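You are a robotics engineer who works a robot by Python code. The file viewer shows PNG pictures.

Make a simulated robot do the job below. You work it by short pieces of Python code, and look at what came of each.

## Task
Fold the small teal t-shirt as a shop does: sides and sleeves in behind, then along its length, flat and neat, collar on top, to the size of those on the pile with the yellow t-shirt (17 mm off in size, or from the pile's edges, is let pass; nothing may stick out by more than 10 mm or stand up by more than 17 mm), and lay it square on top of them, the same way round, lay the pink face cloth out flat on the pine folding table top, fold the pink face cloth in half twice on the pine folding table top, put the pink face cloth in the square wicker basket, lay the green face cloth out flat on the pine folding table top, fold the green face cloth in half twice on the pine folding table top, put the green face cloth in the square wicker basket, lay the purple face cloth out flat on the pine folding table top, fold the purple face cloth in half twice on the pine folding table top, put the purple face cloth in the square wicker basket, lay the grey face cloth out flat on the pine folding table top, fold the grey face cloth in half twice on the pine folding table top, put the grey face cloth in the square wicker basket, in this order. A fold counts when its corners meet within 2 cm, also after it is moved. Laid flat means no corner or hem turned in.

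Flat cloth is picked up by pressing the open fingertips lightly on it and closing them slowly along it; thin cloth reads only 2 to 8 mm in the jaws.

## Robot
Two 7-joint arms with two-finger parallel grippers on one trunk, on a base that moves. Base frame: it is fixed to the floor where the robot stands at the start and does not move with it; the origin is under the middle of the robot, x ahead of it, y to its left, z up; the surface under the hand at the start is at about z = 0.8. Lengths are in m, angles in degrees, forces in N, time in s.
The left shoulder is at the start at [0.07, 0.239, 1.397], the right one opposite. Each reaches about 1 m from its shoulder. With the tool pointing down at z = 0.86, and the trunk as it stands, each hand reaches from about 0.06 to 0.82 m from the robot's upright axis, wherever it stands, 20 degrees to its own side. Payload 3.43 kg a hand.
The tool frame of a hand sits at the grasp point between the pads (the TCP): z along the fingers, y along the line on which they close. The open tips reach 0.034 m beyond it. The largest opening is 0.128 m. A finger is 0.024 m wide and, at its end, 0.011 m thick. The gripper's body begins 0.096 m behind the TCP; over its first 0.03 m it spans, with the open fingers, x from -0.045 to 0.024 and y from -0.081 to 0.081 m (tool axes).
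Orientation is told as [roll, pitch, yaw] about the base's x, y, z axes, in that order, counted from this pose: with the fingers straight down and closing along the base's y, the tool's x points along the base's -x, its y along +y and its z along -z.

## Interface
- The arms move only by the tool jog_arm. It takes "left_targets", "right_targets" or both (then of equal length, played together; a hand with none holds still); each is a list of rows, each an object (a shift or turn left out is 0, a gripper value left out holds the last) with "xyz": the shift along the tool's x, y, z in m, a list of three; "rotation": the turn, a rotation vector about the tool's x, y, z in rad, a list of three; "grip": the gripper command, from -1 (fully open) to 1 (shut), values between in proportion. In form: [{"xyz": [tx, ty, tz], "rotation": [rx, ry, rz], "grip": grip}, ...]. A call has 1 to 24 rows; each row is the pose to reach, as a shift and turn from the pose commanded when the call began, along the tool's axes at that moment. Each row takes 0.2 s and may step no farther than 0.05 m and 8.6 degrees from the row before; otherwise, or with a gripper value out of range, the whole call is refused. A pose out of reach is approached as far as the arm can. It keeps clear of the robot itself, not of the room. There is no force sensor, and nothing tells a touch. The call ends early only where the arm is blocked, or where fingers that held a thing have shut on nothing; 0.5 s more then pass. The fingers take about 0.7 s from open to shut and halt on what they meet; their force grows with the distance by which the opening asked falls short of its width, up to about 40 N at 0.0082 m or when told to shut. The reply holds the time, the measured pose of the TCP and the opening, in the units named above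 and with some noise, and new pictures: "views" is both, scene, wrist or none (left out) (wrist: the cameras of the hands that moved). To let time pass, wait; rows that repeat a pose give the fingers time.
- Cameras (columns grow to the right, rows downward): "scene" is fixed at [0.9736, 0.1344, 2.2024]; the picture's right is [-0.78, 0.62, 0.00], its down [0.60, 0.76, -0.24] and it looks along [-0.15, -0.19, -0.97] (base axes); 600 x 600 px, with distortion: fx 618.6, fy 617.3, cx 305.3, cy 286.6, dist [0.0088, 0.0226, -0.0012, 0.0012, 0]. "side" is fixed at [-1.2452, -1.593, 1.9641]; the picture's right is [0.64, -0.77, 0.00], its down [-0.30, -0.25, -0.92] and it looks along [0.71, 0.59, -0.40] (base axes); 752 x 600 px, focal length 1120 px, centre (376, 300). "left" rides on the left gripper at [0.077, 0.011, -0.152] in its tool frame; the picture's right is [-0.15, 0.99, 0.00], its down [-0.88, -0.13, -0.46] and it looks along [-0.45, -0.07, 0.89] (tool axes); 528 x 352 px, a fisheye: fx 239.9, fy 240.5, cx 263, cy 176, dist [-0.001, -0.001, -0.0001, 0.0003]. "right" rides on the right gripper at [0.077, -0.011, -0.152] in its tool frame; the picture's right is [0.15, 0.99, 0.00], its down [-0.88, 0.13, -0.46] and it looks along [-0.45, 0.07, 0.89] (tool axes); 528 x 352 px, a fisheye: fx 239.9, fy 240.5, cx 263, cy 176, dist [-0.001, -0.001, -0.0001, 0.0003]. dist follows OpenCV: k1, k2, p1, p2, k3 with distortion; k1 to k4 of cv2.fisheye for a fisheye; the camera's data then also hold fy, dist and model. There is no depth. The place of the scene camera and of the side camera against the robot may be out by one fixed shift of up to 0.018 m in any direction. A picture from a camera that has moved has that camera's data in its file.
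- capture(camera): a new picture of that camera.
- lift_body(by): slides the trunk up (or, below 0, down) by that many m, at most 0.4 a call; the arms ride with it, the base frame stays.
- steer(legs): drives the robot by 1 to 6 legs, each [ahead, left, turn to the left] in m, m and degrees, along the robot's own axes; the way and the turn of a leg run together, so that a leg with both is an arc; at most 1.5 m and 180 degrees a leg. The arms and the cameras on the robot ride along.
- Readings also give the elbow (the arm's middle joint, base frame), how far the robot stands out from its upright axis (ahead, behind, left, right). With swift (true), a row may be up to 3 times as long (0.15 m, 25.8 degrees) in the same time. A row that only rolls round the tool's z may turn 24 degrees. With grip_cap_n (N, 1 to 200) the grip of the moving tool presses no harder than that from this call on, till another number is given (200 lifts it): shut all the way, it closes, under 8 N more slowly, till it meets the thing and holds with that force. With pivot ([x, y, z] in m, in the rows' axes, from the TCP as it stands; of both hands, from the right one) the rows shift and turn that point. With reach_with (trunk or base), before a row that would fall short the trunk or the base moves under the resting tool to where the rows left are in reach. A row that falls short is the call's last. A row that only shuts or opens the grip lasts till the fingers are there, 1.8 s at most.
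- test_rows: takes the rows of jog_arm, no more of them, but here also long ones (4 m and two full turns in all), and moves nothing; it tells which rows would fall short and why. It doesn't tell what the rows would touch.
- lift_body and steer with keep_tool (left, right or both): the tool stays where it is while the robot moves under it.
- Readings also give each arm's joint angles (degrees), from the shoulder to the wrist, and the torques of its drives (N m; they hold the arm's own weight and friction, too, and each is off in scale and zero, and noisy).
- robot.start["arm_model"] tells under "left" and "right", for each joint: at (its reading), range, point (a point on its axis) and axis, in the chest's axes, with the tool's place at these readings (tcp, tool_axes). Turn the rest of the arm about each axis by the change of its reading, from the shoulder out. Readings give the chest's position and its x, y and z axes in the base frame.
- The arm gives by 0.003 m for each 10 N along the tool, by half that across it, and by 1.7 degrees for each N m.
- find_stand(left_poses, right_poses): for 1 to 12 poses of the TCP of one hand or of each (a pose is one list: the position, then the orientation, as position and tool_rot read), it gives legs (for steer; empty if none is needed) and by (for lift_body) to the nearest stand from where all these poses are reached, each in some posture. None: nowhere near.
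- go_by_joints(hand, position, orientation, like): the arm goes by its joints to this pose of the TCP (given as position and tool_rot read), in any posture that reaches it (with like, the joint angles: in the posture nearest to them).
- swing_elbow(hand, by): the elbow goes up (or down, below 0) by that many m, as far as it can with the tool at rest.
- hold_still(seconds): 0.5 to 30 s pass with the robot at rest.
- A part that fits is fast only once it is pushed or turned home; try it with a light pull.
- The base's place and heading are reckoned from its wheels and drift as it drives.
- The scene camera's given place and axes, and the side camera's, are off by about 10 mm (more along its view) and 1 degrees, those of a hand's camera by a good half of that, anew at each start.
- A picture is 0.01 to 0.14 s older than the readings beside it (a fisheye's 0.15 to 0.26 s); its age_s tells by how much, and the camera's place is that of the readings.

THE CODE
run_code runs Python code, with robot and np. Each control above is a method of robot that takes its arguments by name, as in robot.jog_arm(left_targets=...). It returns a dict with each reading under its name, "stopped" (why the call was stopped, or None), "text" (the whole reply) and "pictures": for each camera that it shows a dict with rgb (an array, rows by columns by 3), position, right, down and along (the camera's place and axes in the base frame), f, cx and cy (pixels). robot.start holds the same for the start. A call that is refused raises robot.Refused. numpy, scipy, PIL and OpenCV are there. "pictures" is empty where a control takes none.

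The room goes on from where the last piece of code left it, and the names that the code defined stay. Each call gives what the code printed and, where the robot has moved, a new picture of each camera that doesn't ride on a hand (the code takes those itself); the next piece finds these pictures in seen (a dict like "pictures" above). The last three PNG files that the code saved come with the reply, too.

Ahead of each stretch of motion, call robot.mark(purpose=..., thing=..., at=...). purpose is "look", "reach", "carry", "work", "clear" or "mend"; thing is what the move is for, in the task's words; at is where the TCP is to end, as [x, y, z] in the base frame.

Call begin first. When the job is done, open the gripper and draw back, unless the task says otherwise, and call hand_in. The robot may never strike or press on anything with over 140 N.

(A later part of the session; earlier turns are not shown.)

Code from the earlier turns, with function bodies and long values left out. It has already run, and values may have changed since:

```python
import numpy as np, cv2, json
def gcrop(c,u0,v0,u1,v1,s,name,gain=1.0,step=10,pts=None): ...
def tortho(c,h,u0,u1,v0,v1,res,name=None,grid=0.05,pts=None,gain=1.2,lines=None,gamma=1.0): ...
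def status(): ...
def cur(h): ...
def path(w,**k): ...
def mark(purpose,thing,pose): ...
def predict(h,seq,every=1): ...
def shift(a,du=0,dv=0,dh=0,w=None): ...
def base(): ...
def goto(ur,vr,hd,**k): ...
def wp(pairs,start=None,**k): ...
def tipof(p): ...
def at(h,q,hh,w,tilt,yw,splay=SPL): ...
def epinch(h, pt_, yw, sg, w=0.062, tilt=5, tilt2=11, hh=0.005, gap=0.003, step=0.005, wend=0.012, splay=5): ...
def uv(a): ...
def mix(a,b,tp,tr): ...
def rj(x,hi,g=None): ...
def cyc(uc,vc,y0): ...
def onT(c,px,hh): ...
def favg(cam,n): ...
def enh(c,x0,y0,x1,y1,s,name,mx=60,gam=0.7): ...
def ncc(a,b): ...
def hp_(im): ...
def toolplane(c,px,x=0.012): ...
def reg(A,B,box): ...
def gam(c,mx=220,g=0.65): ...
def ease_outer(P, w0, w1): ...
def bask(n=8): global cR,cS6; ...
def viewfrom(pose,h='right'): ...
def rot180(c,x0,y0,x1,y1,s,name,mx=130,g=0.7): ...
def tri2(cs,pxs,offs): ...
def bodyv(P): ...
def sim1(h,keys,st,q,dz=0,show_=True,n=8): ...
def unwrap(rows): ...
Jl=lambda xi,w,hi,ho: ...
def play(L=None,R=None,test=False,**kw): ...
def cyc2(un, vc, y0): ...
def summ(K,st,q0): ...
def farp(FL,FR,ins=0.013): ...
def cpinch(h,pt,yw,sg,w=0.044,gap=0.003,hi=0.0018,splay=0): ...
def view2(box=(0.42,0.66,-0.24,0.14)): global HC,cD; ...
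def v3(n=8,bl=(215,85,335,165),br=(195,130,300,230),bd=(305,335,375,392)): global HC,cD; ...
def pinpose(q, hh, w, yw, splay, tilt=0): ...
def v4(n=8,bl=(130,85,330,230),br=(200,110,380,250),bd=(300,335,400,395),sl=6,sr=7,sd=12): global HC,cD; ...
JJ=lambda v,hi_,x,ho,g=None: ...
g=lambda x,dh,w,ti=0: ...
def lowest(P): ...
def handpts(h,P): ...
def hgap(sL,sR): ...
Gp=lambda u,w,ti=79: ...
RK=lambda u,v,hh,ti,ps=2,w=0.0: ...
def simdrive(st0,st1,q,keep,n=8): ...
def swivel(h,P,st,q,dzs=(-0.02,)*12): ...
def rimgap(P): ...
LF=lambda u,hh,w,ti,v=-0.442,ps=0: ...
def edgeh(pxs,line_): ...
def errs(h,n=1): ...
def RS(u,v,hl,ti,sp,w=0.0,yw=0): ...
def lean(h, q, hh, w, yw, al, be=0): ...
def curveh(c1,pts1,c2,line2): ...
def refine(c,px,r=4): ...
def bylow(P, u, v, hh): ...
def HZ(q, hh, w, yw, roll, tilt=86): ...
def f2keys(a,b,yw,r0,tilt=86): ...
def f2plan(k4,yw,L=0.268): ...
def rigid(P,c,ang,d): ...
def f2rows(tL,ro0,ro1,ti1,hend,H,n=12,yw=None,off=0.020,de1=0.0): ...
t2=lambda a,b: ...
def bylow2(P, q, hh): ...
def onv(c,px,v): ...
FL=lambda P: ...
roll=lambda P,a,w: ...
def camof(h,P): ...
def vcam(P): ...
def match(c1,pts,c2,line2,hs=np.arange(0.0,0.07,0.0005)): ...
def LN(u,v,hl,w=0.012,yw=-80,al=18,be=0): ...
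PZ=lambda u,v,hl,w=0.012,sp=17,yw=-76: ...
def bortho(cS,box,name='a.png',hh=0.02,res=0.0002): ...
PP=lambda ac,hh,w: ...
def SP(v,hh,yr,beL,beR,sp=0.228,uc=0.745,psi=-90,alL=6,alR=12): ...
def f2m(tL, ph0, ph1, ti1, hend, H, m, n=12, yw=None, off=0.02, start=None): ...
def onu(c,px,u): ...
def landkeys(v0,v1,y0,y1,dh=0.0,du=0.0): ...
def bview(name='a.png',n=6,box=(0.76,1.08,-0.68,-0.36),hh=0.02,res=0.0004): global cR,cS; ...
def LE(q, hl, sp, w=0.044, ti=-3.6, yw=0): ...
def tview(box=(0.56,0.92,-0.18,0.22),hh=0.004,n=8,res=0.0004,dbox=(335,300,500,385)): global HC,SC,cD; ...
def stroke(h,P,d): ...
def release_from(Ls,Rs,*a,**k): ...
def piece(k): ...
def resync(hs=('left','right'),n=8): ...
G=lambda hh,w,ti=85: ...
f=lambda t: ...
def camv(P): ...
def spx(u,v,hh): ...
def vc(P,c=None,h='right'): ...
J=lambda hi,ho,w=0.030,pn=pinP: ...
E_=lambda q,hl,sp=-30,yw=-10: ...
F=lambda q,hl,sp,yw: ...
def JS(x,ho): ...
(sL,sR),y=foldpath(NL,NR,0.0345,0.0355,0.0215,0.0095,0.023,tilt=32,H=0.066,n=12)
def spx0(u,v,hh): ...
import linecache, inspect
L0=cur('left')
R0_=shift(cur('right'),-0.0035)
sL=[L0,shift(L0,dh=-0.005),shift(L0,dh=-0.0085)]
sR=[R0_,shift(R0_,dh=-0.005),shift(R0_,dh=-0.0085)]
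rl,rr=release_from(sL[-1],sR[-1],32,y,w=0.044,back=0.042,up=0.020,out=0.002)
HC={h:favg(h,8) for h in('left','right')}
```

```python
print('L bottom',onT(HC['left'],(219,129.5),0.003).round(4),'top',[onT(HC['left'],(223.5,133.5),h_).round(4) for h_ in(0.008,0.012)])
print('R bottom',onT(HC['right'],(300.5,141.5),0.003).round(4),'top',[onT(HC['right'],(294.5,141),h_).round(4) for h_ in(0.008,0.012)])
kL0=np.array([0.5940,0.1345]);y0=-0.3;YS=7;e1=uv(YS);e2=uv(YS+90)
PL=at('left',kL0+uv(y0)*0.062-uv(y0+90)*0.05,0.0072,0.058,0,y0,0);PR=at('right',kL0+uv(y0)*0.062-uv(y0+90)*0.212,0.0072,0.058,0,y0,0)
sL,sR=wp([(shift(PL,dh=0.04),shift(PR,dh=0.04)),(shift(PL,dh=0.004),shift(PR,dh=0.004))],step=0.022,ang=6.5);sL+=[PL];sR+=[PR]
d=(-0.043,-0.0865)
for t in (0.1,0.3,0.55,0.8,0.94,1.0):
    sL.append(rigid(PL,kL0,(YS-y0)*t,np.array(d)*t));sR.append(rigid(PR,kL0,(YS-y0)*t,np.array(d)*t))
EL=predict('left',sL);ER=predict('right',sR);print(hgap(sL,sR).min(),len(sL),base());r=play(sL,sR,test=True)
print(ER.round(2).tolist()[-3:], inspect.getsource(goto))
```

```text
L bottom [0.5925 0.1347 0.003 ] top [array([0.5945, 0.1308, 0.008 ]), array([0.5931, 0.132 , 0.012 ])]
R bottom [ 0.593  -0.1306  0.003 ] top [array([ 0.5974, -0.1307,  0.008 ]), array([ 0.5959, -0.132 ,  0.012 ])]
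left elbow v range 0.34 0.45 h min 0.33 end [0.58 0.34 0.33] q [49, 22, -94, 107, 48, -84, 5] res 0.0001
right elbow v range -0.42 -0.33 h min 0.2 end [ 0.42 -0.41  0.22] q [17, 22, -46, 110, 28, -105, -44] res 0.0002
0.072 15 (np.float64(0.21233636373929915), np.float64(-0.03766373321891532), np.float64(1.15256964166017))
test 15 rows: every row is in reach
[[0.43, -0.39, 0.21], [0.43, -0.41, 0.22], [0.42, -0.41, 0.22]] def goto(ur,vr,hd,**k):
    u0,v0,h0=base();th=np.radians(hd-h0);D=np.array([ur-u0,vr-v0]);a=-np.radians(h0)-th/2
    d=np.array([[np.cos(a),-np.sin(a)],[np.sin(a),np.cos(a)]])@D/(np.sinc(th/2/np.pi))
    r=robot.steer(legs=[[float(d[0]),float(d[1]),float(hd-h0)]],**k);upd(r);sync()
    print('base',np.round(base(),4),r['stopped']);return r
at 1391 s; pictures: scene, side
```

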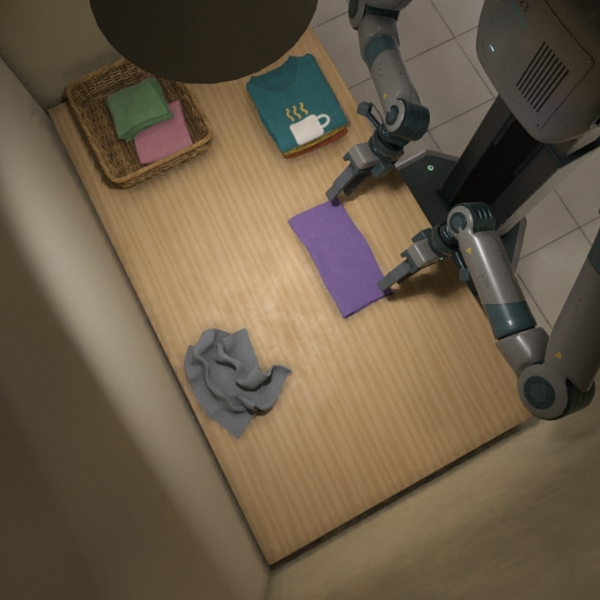

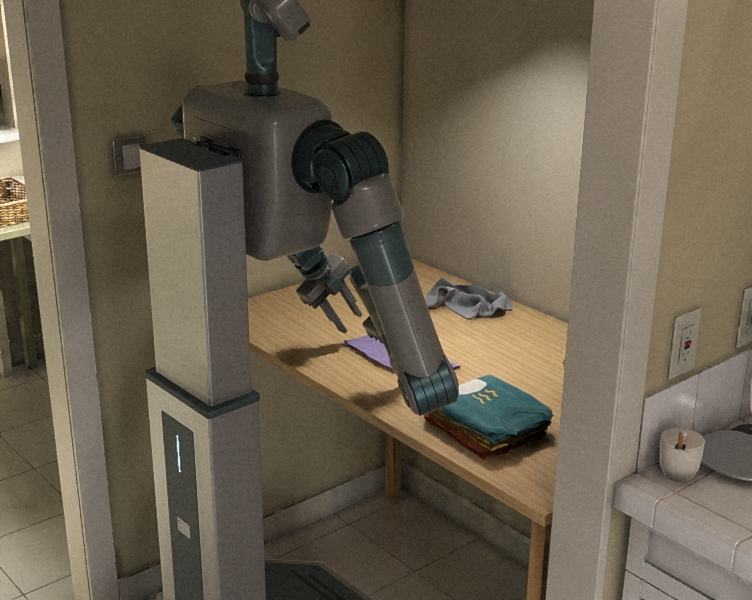

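```python
mark('work','purple face cloth',shift(sL[-1],-0.151))
r=play(sL,sR);status()
b0=base();goto(b0[0]-0.151,b0[1],0.85);status()
HC={h:favg(h,8) for h in('left','right')};cS=favg('scene',12)
tortho(gam(cS,215,1.0),0.008,0.36,0.60,-0.28,0.10,0.0003,'a.png',gain=1.0,grid=0.01)
gcrop(gam(HC['left'],210,0.75),140,60,380,220,4,'e.png',1.0,10)
gcrop(gam(HC['right'],210,0.75),140,60,380,220,4,'f.png',1.0,10)
```

```text
left tcp [0.6194 0.0075 0.0429] err [0.8 1.6 1.7] ori [-82.9   0.3   0. ] w 0.058 elbow [0.58 0.34 0.33] q [50, 22, -94, 108, 48, -85, 5]
right tcp [ 0.6392 -0.1545  0.0432] err [0.8 0.3 2. ] ori [97.1  0.2  0.2] w 0.0577 elbow [ 0.42 -0.41  0.21] q [16, 22, -46, 112, 28, -106, -44]
t 1394.7 stopped None chest z 1.3967
base [ 0.0586 -0.0386  0.8526] None
left tcp [0.4634 0.005  0.0437] err [0. 0. 0.] ori [-83.2   0.1  -0.3] w 0.058 elbow [0.43 0.34 0.33] q [50, 22, -94, 108, 48, -85, 5]
right tcp [ 0.4831 -0.1569  0.044 ] err [0. 0. 0.] ori [96.8 -0.  -0.5] w 0.0577 elbow [ 0.27 -0.41  0.21] q [16, 22, -46, 111, 27, -106, -44]
t 1395.9 stopped None chest z 1.3966
at 1396 s; pictures: scene, side, a.png, e.png, f.png
```

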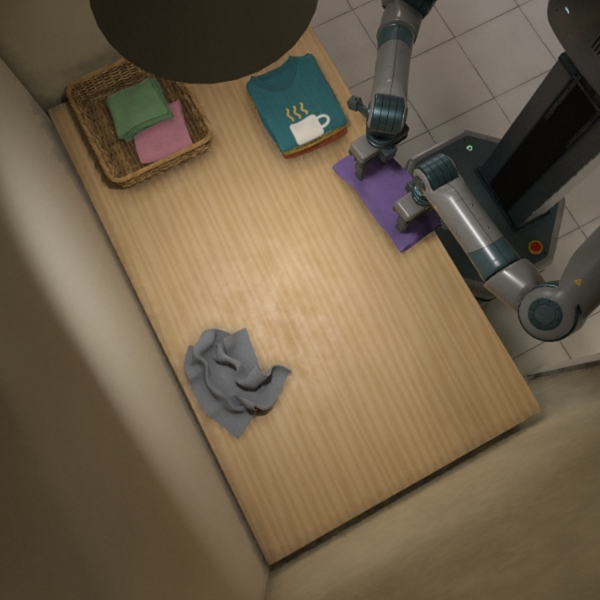

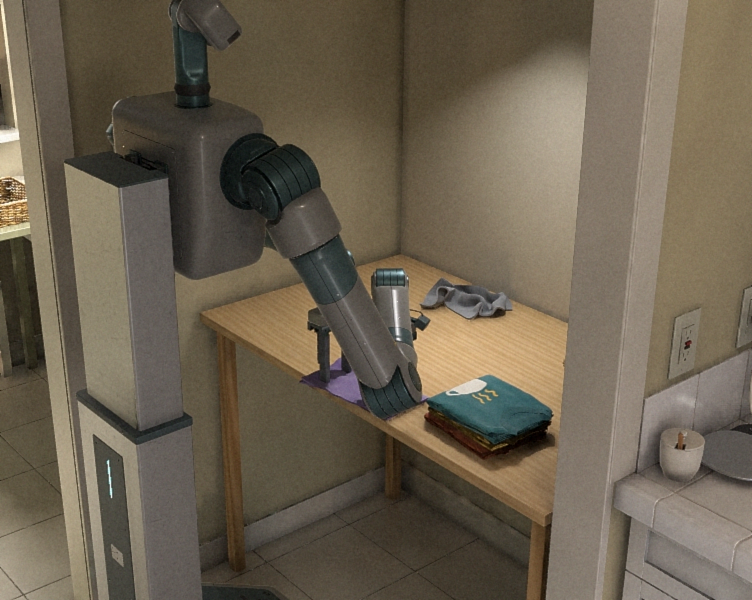

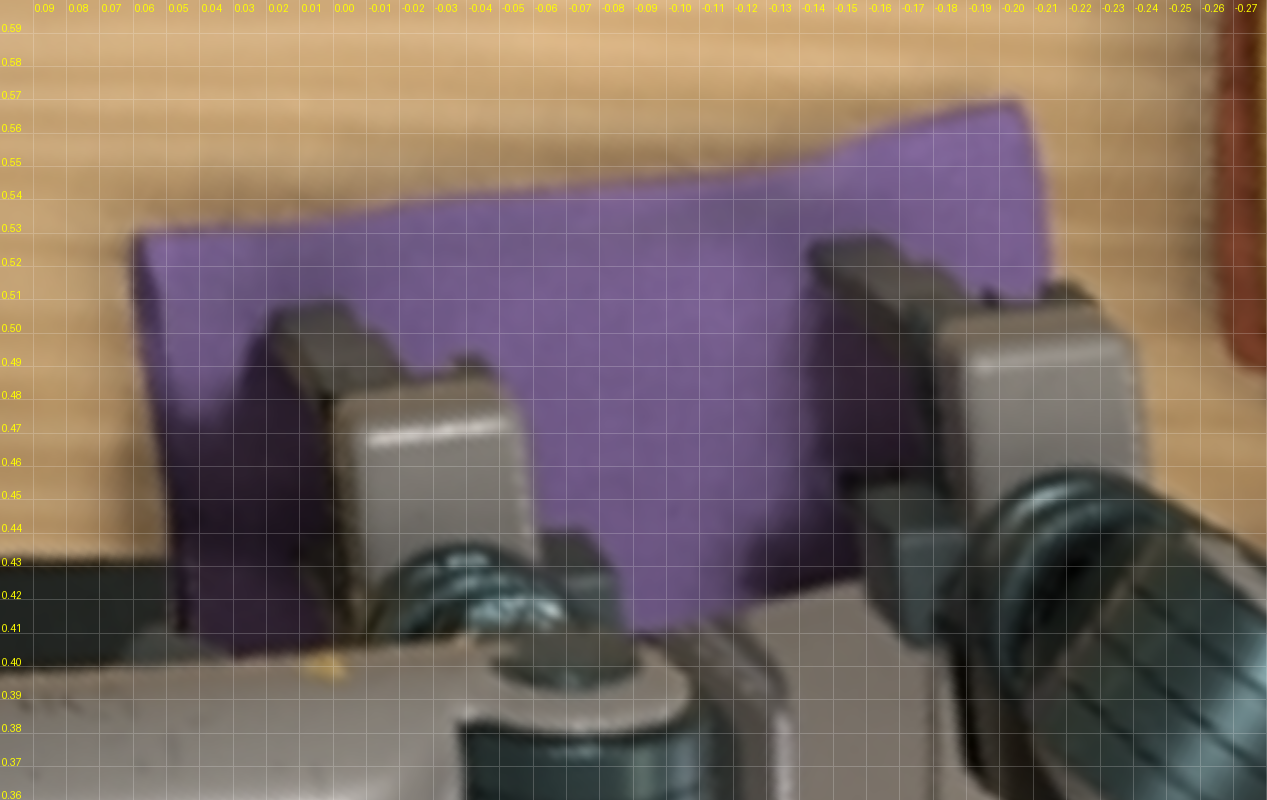

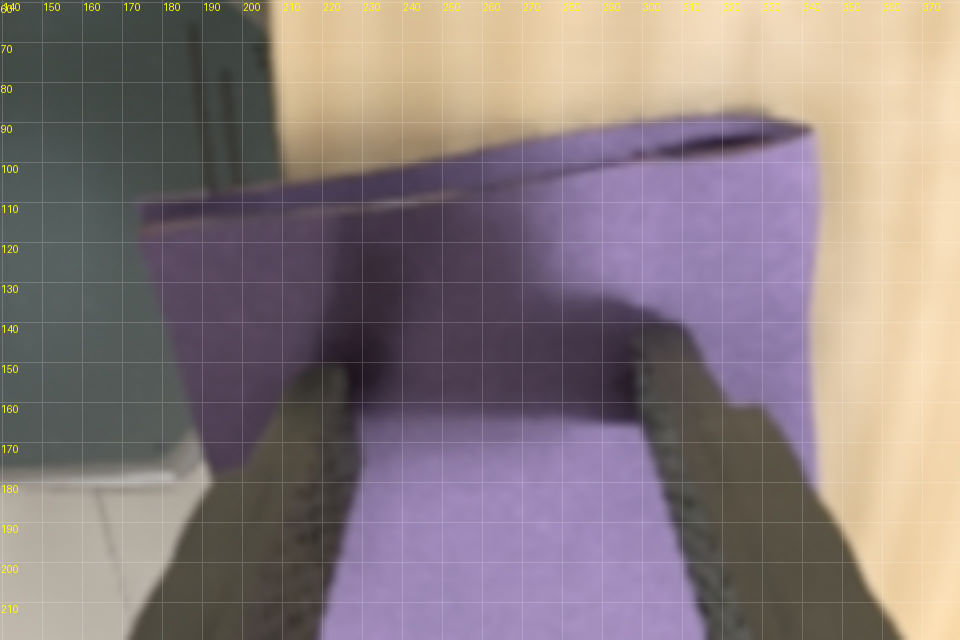

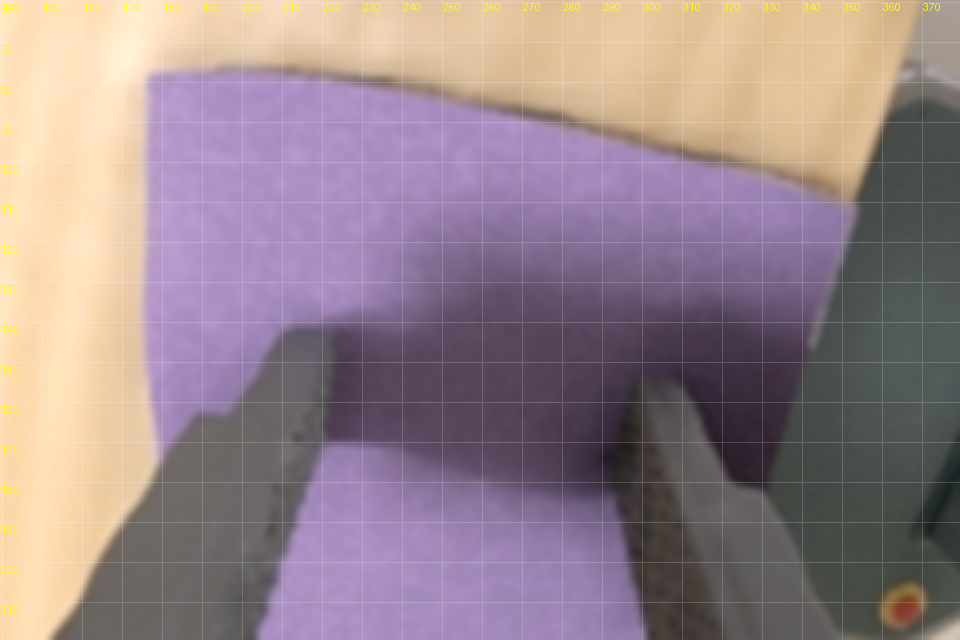

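```python
kb=onT(HC['left'],(173.5,109.5),0.003);print('left bottom',kb.round(4),'top',[onT(HC['left'],(174.5,117),h_).round(4) for h_ in(0.008,0.012,0.016)])
print('table edge L',onT(HC['left'],(210,104),0.0013).round(4),'R',onT(HC['right'],(355,104),0.0013).round(4))
print('right top',onT(HC['right'],(353,111),0.008).round(4),'crease R',onT(HC['right'],(176,78),0.008).round(4),'crease L',onT(HC['left'],(342,92),0.012).round(4),'L edge',onT(HC['left'],(300,89.5),0.004).round(4),onT(HC['left'],(300,99),0.010).round(4))
kL=kb[:2];ga=kL-e2*0.021;ga=ga+e1*((0.4222-ga[0])/e1[0]);print('ga',ga)
wR=[cur('right'),shift(cur('right'),dh=0.03),RK(0.455,-0.14,0.055,14,YS,0.05),RK(0.40,-0.09,0.062,50,YS,0.048),HZ((0.372,-0.03),0.03,0.048,YS,8,78),HZ(ga-e1*0.05,0.0115,0.048,YS,36,85)]
sR=path(wR,step=0.03,ang=8);n1=len(sR)
sR+=[HZ(ga-e1*0.05,0.0115,0.048,YS,ro,85) for ro in np.linspace(36,180,8)[1:]]
pa=kL+e1*0.100;PLp=at('left',pa-e2*0.012,0.05,0.047,-5,YS+90,3)
wL=[cur('left'),shift(cur('left'),0.005,0.008,0.04),mix(shift(cur('left'),0.02,0.03,0.05),PLp,0.5,0.5),PLp]
sL=[shift(cur('left'),dh=0.012)]+path([shift(cur('left'),dh=0.012)]+wL[1:],step=0.03,ang=7.5)
print(n1,len(sR),len(sL),hgap(sL,sR));EL=predict('left',sL);ER=predict('right',sR)
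r=play(sL,sR,test=True)
```

```text
left bottom [0.3949 0.0479 0.003 ] top [array([0.3969, 0.0426, 0.008 ]), array([0.3985, 0.0434, 0.012 ]), array([0.4001, 0.0443, 0.016 ])]
table edge L [0.426  0.0495 0.0013] R [ 0.425  -0.2249  0.0013]
right top [ 0.4274 -0.2194  0.008 ] crease R [ 0.5639 -0.2075  0.008 ] crease L [0.5285 0.0588 0.012 ] L edge [0.4971 0.0589 0.004 ] [0.4963 0.0523 0.01  ]
ga [0.4222     0.03013297]
15 22 15 [0.072 0.068 0.055 0.041 0.025 0.045 0.069 0.083 0.082 0.082 0.088 0.096
 0.102 0.109 0.112 0.111 0.112 0.114 0.111 0.11  0.11  0.11 ]
left elbow v range 0.34 0.38 h min 0.29 end [0.35 0.38 0.29] q [36, 28, -69, 114, 42, -93, 79] res 0.0001
right elbow v range -0.44 -0.31 h min 0.17 end [ 0.07 -0.31  0.17] q [-9, 9, -79, 82, -97, -74, -162] res 0.0002
test 22 rows: every row is in reach
at 1396 s; pictures: scene, side
```

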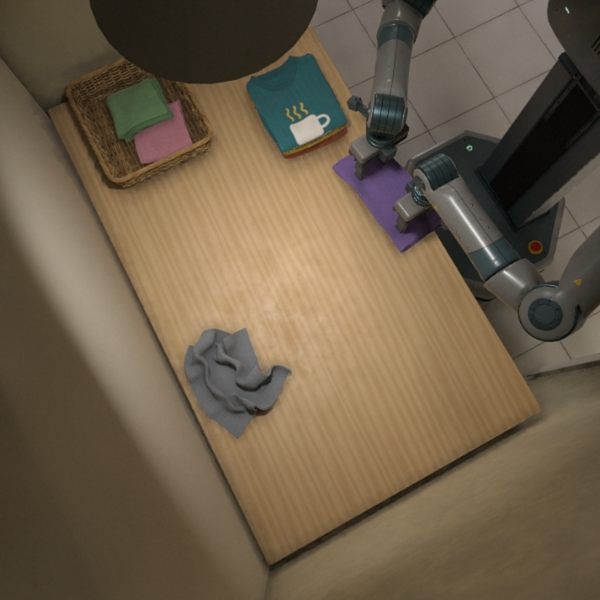

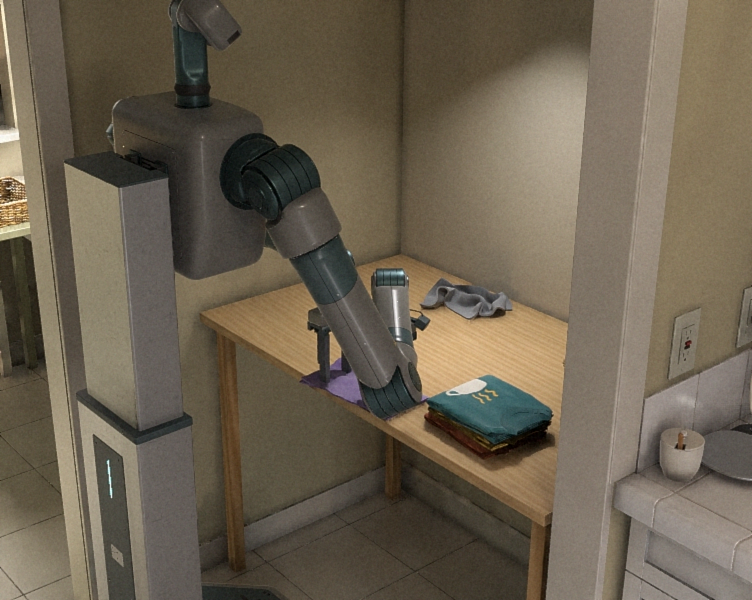

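```python
sL=path(wL,step=0.03,ang=7.5);g=hgap(sL,sR);print(g)
if g.min()<0.04:
    sR=[shift(cur('right'),dh=0.008)]+sR;g=hgap(sL,sR);print(g)
if g.min()>=0.04:
    mark('reach','purple face cloth',HZ(ga,0.005,0,YS,180,85))
    r=play(sL,sR,grip_cap_n=20);status();resync()
    HC={h:favg(h,10) for h in('left','right')}
    gcrop(gam(HC['left'],210,0.75),170,20,350,200,5,'e.png',1.0,10)
    gcrop(gam(HC['right'],215,0.7),190,50,340,230,6,'f.png',1.0,10)
```

```text
[0.075 0.068 0.052 0.038 0.026 0.051 0.07  0.088 0.084 0.086 0.093 0.101
 0.108 0.111 0.112 0.111 0.112 0.114 0.111 0.11  0.11  0.11 ]
[0.075 0.076 0.065 0.05  0.038 0.033 0.058 0.073 0.089 0.087 0.09  0.098
 0.107 0.11  0.111 0.112 0.111 0.112 0.114 0.111 0.11  0.11  0.11 ]
at 1396 s; pictures: none, as the robot has not moved
```

```python
wR=[cur('right'),shift(cur('right'),dh=0.028),RK(0.455,-0.155,0.055,14,YS,0.05),RK(0.40,-0.115,0.062,50,YS,0.048),HZ((0.368,-0.04),0.03,0.048,YS,8,78),HZ(ga-e1*0.052,0.0115,0.048,YS,36,85)]
sR=path(wR,step=0.03,ang=8);sR+=[HZ(ga-e1*0.052,0.0115,0.048,YS,ro,85) for ro in np.linspace(36,180,8)[1:]]
g=hgap(sL,sR);print(g);ER=predict('right',sR);r=play(sL,sR,test=True)
if g.min()>=0.04 and 'every row' in r['text']:
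    mark('reach','purple face cloth',HZ(ga,0.005,0,YS,180,85))
    r=play(sL,sR,grip_cap_n=20);status();resync()
    HC={h:favg(h,10) for h in('left','right')}
    gcrop(gam(HC['left'],210,0.75),170,20,350,200,5,'e.png',1.0,10)
    gcrop(gam(HC['right'],215,0.7),190,50,340,230,6,'f.png',1.0,10)
```

```text
[0.075 0.074 0.065 0.054 0.045 0.066 0.088 0.102 0.1   0.096 0.099 0.106
 0.111 0.114 0.114 0.113 0.114 0.116 0.113 0.112 0.112 0.112]
right elbow v range -0.46 -0.31 h min 0.17 end [ 0.04 -0.31  0.18] q [-13, 8, -72, 82, -102, -69, -161] res 0.0001
test 22 rows: every row is in reach
left tcp [0.497  0.0514 0.082 ] err [ 3.5  0.5 -1.8] ori [ 7.2 -4.4 -3.4] w 0.0481 elbow [0.36 0.38 0.29] q [35, 28, -69, 115, 42, -94, 79]
right tcp [0.3394 0.0204 0.0131] err [ 2.5  0.7 -1.4] ori [-89.3   6.8 -84.8] w 0.0499 elbow [ 0.04 -0.31  0.18] q [-13, 8, -73, 82, -103, -70, -161]
t 1401.3 stopped None chest z 1.3959
no readings in capture
at 1401 s; pictures: scene, side, e.png, f.png
```

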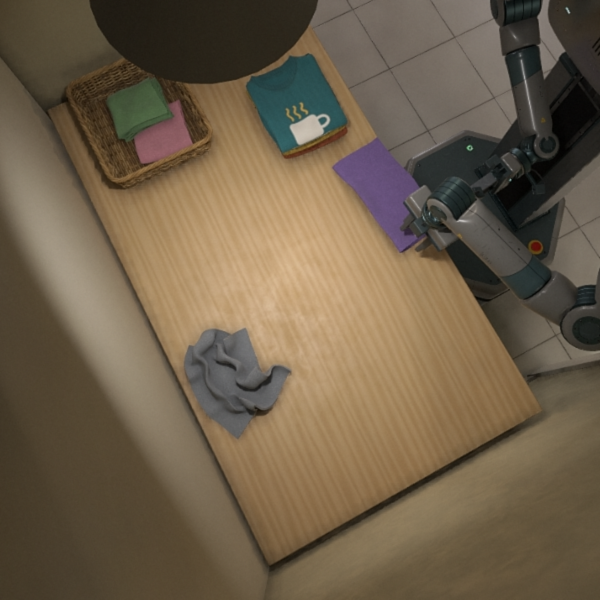

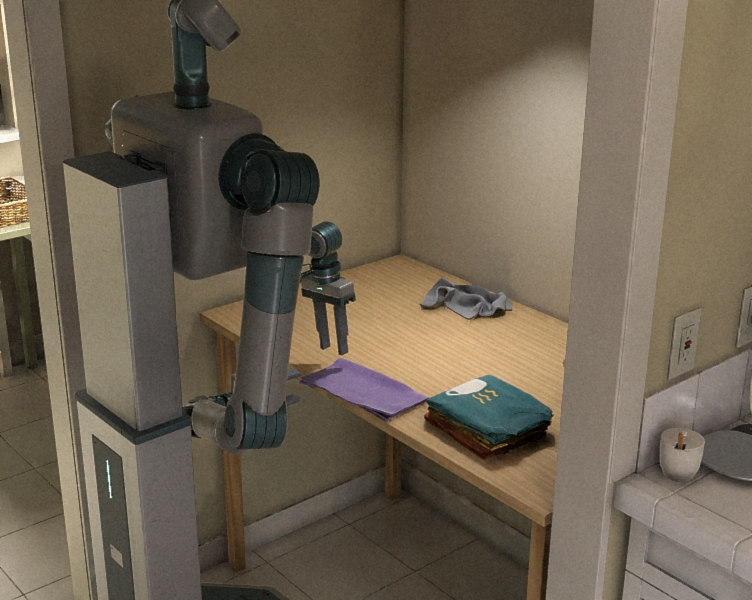

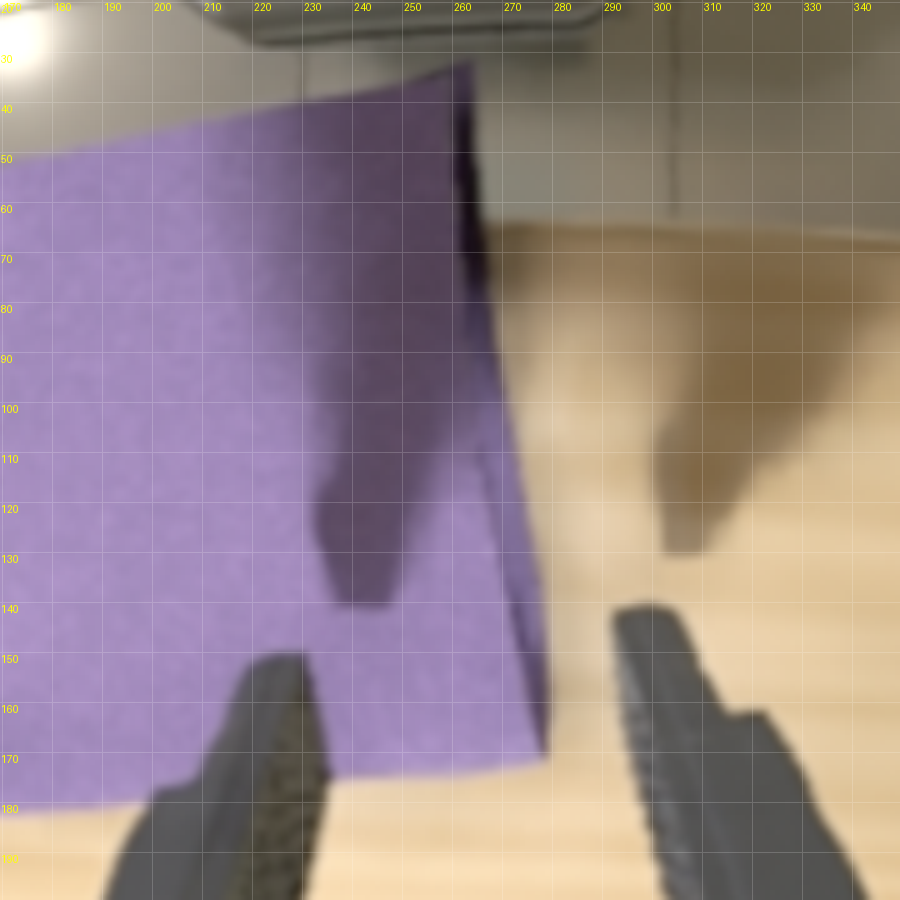

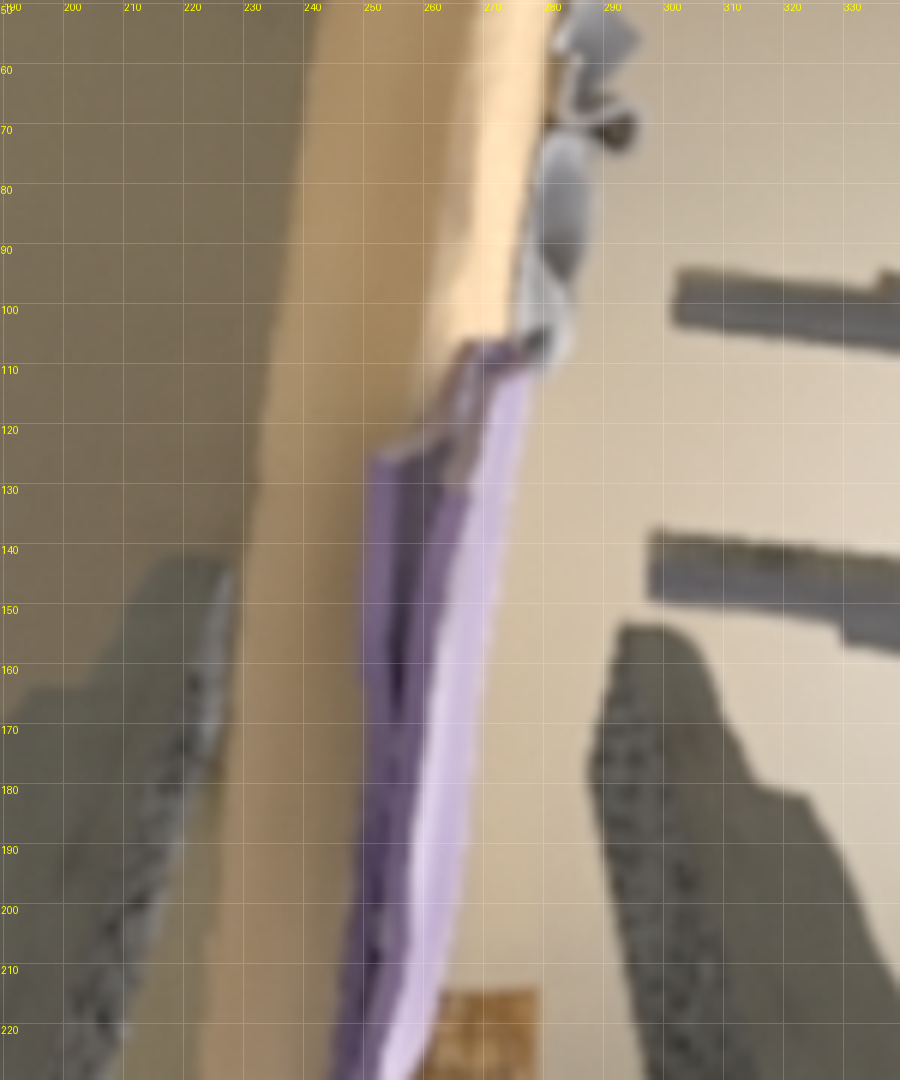

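```python
print('bottom',t2((263.5,32),(252,125)),'top',t2((260.5,33.5),(266,131)))
print('table top edge by right cam',onu(HC['right'],(259,110),0.4256),onu(HC['right'],(263,70),0.4256))
print('left edge pts',[onT(HC['left'],p,h_).round(4) for p,h_ in[((266.5,64),0.003),((271.5,100),0.003),((277.5,135),0.003),((279,170),0.008),((268.5,130),0.01),((236,175.5),0.012)]],'table',onT(HC['left'],(280,63.5),0.0013).round(4))
```

```text
bottom (array([ 0.3982,  0.0474, -0.0009]), [0.0006, 0.0006]) top (array([0.4   , 0.0449, 0.0119]), [0.0015, 0.0015])
table top edge by right cam [0.4256 0.0586 0.0011] [ 0.4256  0.098  -0.0017]
left edge pts [array([0.4279, 0.0501, 0.003 ]), array([0.4618, 0.054 , 0.003 ]), array([0.4968, 0.0593, 0.003 ]), array([0.5332, 0.061 , 0.008 ]), array([0.4891, 0.0511, 0.01  ]), array([0.5383, 0.0165, 0.012 ])] table [0.4277 0.0621 0.0013]
at 1401 s; pictures: none, as the robot has not moved
```

```python
ga=np.array([0.4222,0.0275])
G=lambda hh,w:HZ(ga,hh,w,YS,180,85)
sR=path([cur('right'),G(0.0095,0.048)],step=0.016)+[G(0.0085,0.036),G(0.007,0.025),G(0.006,0.015),G(0.005,0.0),G(0.005,0.0)]
ptF=np.array([0.5045,0.0602])
stL,rowsL,endL,pinF=epinch('left',ptF,YS+90,1,w=0.047,splay=3,step=0.0045)
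sL=path([cur('left'),shift(stL,dh=0.022)],step=0.012)
sL=sL+[sL[-1]]*(len(sR)-len(sL)-2)+[shift(stL,dh=0.008),shift(stL,dh=0.001)]
print(len(sL),len(sR),hgap(sL,sR).min(),pinF,len(rowsL));predict('right',sR);predict('left',sL)
mark('reach','purple face cloth',sR[-1]);r=play(sL,sR,grip_cap_n=20);status()
HC={h:favg(h,10) for h in('left','right')}
gcrop(gam(HC['left'],210,0.75),170,10,350,200,5,'e.png',1.0,10)
gcrop(gam(HC['right'],215,0.7),200,60,350,230,6,'f.png',1.0,10)
```

```text
10 10 0.07 [0.50986225 0.01652797] 6
right elbow v range -0.31 -0.3 h min 0.17 end [ 0.07 -0.3   0.17] q [-9, 7, -71, 80, -100, -66, -161] res 0.0001
left elbow v range 0.37 0.38 h min 0.27 end [0.35 0.37 0.27] q [34, 26, -70, 107, 39, -88, 76] res 0.0001
left tcp [0.5046 0.0419 0.0396] err [-0.2 -0.6  1.8] ori [ 7.2 -5.3 -3.7] w 0.0473 elbow [0.35 0.37 0.28] q [34, 27, -71, 108, 39, -88, 77]
right tcp [0.3896 0.0234 0.0086] err [1.  0.  0.6] ori [-89.5   7.1 -85. ] w 0.0052 elbow [ 0.08 -0.3   0.17] q [-9, 7, -71, 80, -99, -67, -161]
t 1404.3 stopped None chest z 1.3963
at 1404 s; pictures: scene, side, e.png, f.png
```

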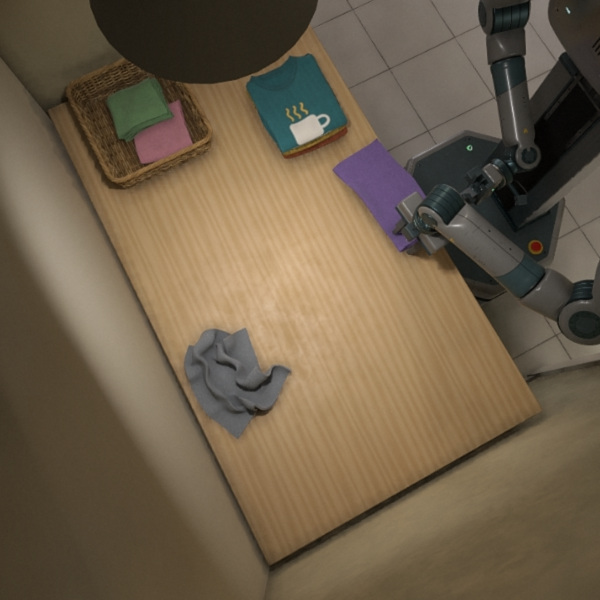

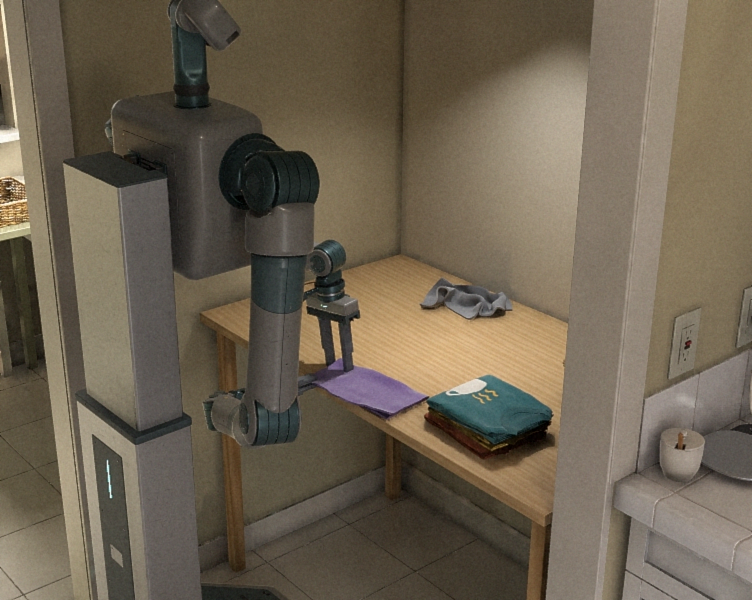

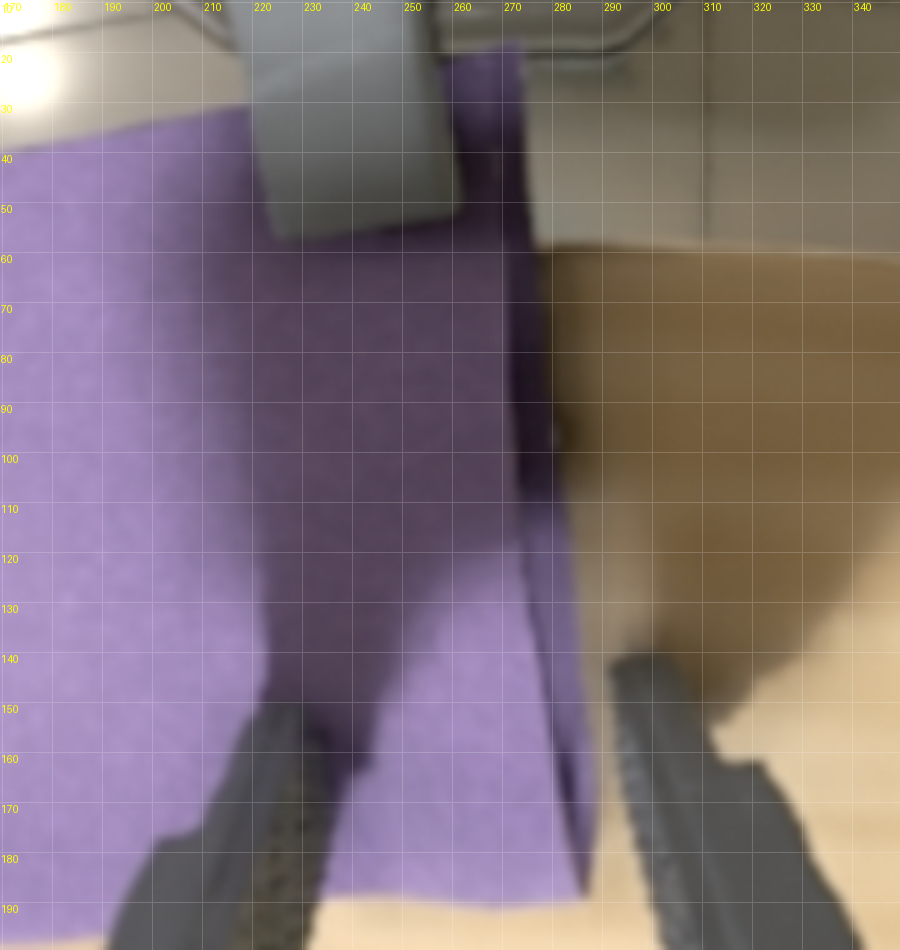

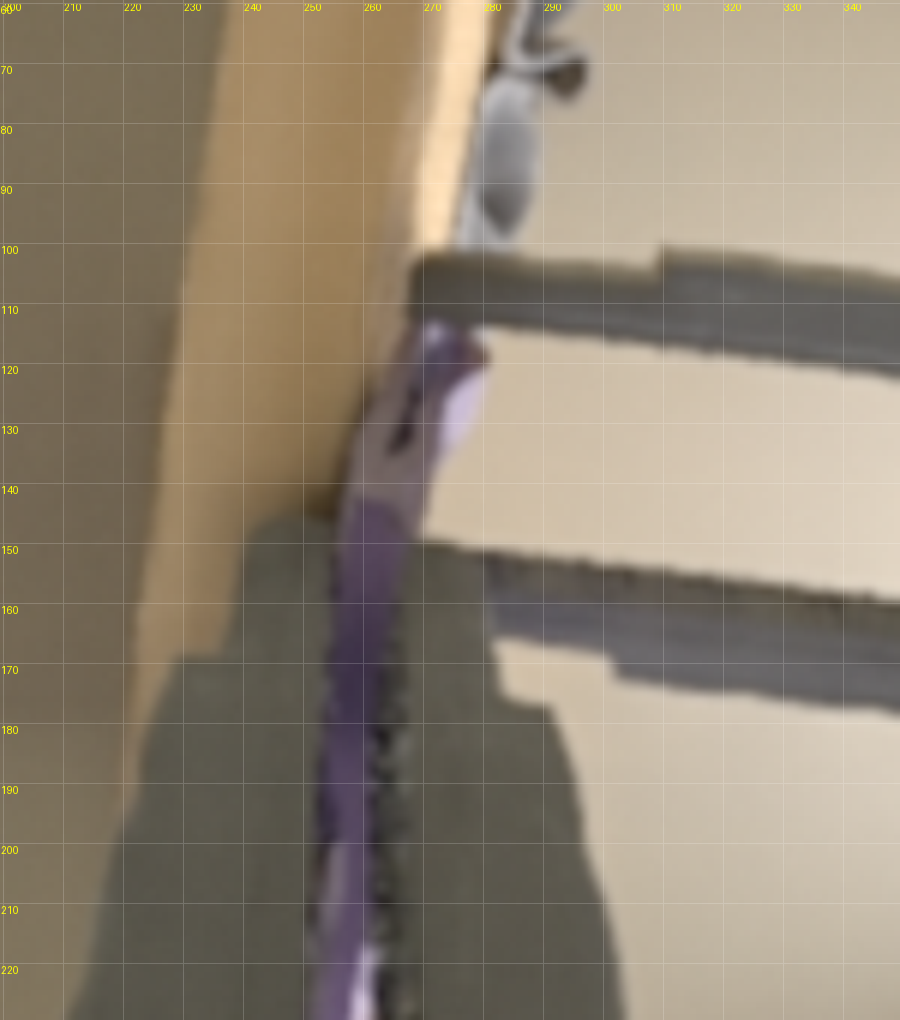

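```python
sL=[stL]+rowsL+endL+[endL[-1]]
n=len(sL);sR=[]
for i in range(n):
    ph=8.2*(i+1);x=ga-e2*0.023+e2*0.023*np.cos(np.radians(ph));sR.append(HZ(x,0.005+0.023*np.sin(np.radians(ph)),0,YS,180-ph,85-ph/82))
print(n,ph,hgap(sL,sR).min())
mark('work','purple face cloth',at('left',(0.53,-0.165),0.02,0,20,97,3))
r=play(sL,sR,grip_cap_n=20);status()
HC={h:favg(h,8) for h in('left','right')}
gcrop(gam(HC['left'],210,0.75),150,10,350,220,4,'e.png',1.0,10)
gcrop(gam(HC['right'],215,0.7),170,50,370,230,5,'f.png',1.0,10)
cS=favg('scene',10);tortho(gam(cS,215,1.0),0.006,0.40,0.60,-0.24,0.08,0.0003,'a.png',gain=1.0,grid=0.01)
```

```text
10 82.0 0.07
left tcp [0.5058 0.0284 0.0396] err [-0.8 -0.2  2.4] ori [  7.6 -10.7  -4.3] w 0.0107 elbow [0.34 0.38 0.27] q [32, 28, -69, 108, 40, -83, 75]
right tcp [0.3923 0.0035 0.0313] err [ 1.3 -0.2 -0. ] ori [-171.3    7.2  -84.1] w 0.0055 elbow [ 0.08 -0.33  0.18] q [-8, 12, -73, 88, -95, -67, -84]
t 1406.9 stopped None chest z 1.3964
at 1407 s; pictures: scene, side, e.png, f.png, a.png
```

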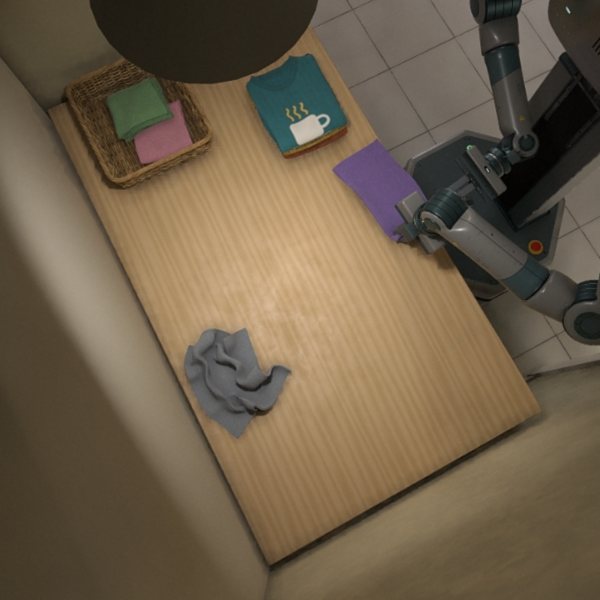

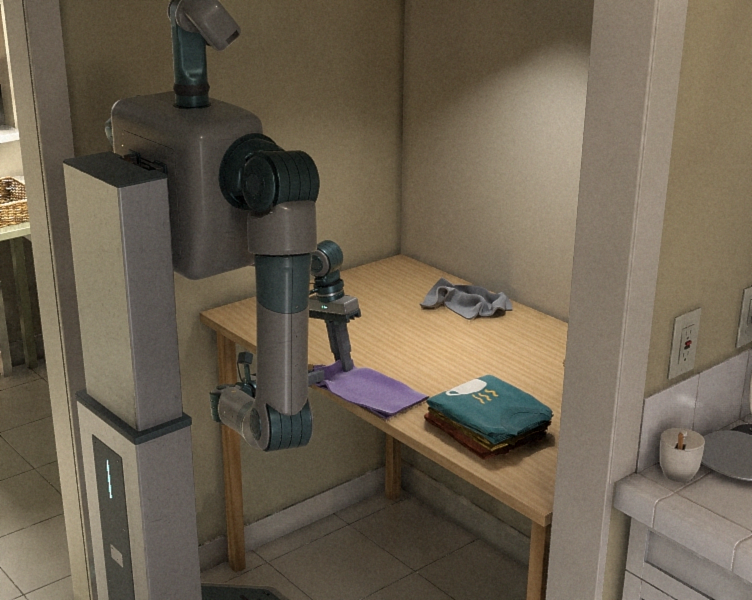

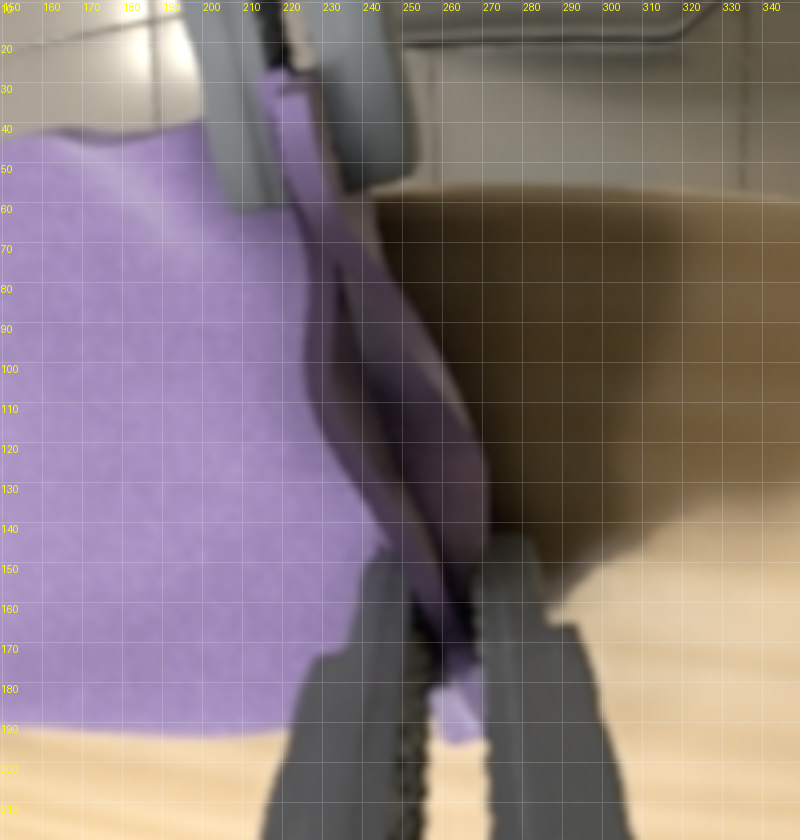

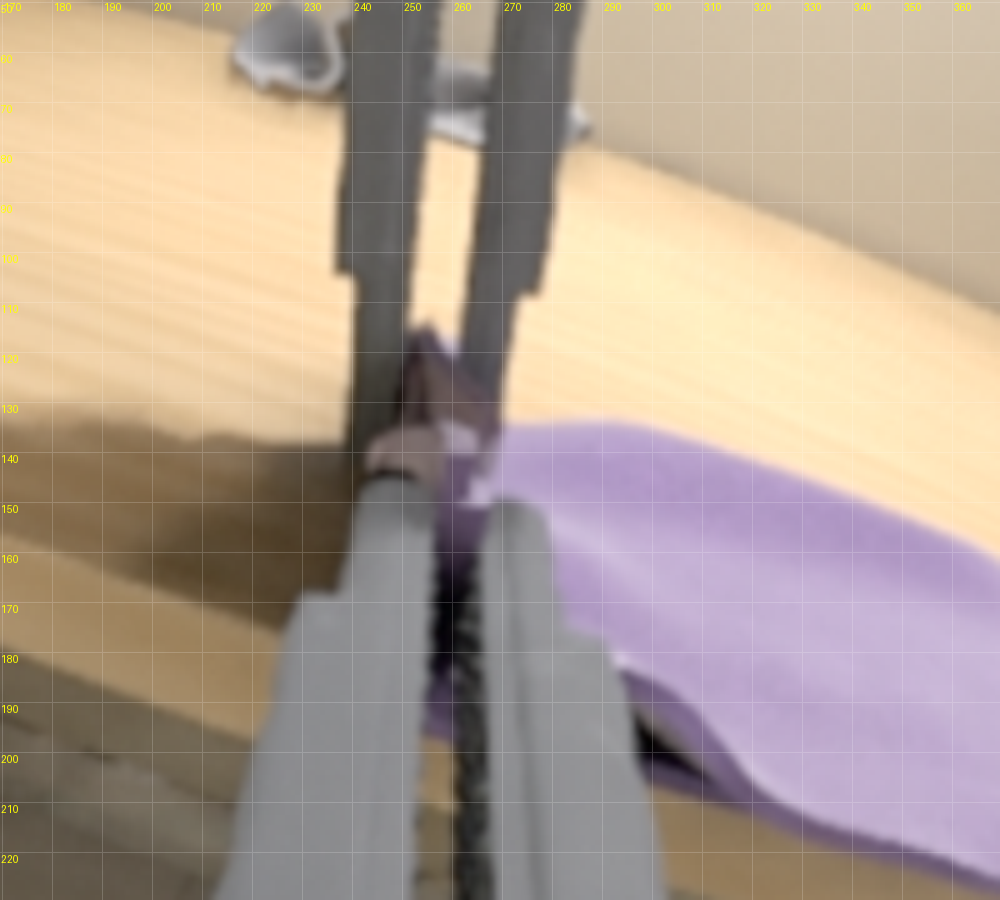

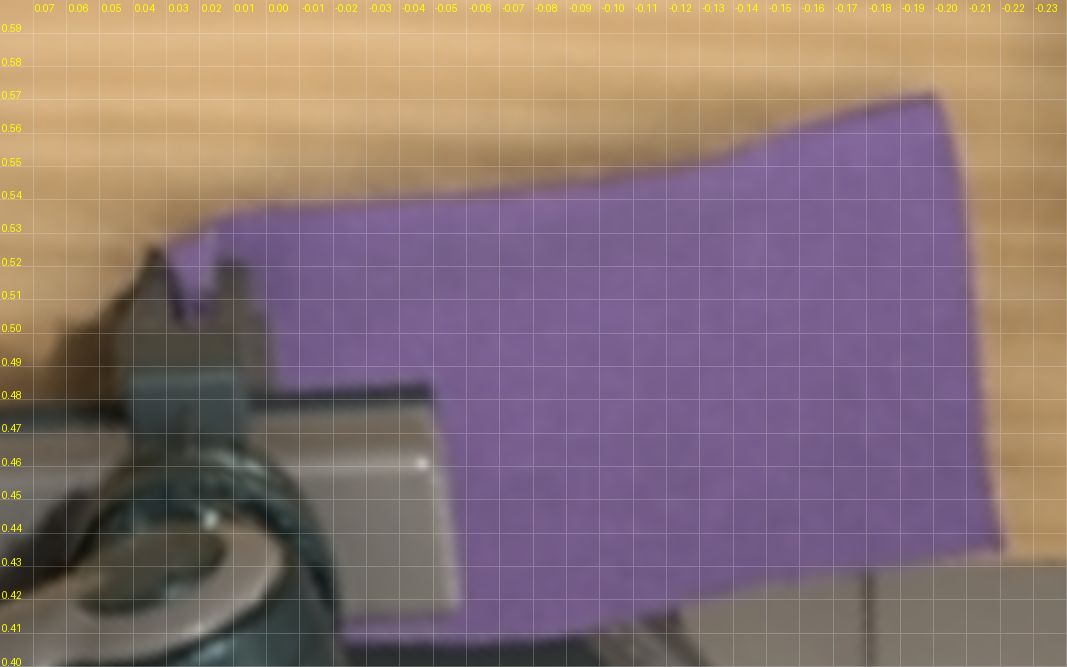

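```python
tL=np.array([0.526,-0.166])
sL,sR=f2m(tL,82,140,20,0.028,0.064,-1,n=14)
print([tipof(p).round(3).tolist() for p in sL]);print([tipof(p).round(3).tolist() for p in sR])
print(hgap(sL,sR).min());EL=predict('left',sL);ER=predict('right',sR);r=play(sL,sR,test=True)
```

```text
[[0.51, 0.009, 0.018], [0.512, -0.005, 0.031], [0.513, -0.018, 0.044], [0.514, -0.031, 0.056], [0.515, -0.045, 0.067], [0.516, -0.058, 0.076], [0.518, -0.072, 0.08], [0.519, -0.085, 0.079], [0.52, -0.099, 0.074], [0.521, -0.112, 0.067], [0.522, -0.126, 0.058], [0.524, -0.139, 0.048], [0.525, -0.153, 0.038], [0.526, -0.166, 0.028]]
[[0.426, -0.006, 0.041], [0.427, -0.021, 0.055], [0.428, -0.035, 0.067], [0.43, -0.049, 0.079], [0.431, -0.063, 0.09], [0.432, -0.077, 0.097], [0.434, -0.091, 0.101], [0.435, -0.106, 0.1], [0.436, -0.12, 0.094], [0.438, -0.134, 0.086], [0.439, -0.148, 0.076], [0.44, -0.162, 0.065], [0.441, -0.176, 0.054], [0.443, -0.19, 0.043]]
0.069
left elbow v range 0.06 0.36 h min 0.27 end [0.42 0.06 0.32] q [46, -16, -82, 62, 37, -106, 81] res 0.0
right elbow v range -0.5 -0.35 h min 0.18 end [ 0.07 -0.5   0.24] q [-11, 35, -66, 103, -92, -63, -16] res 0.0
test 14 rows: every row is in reach
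at 1407 s; pictures: scene, side
```

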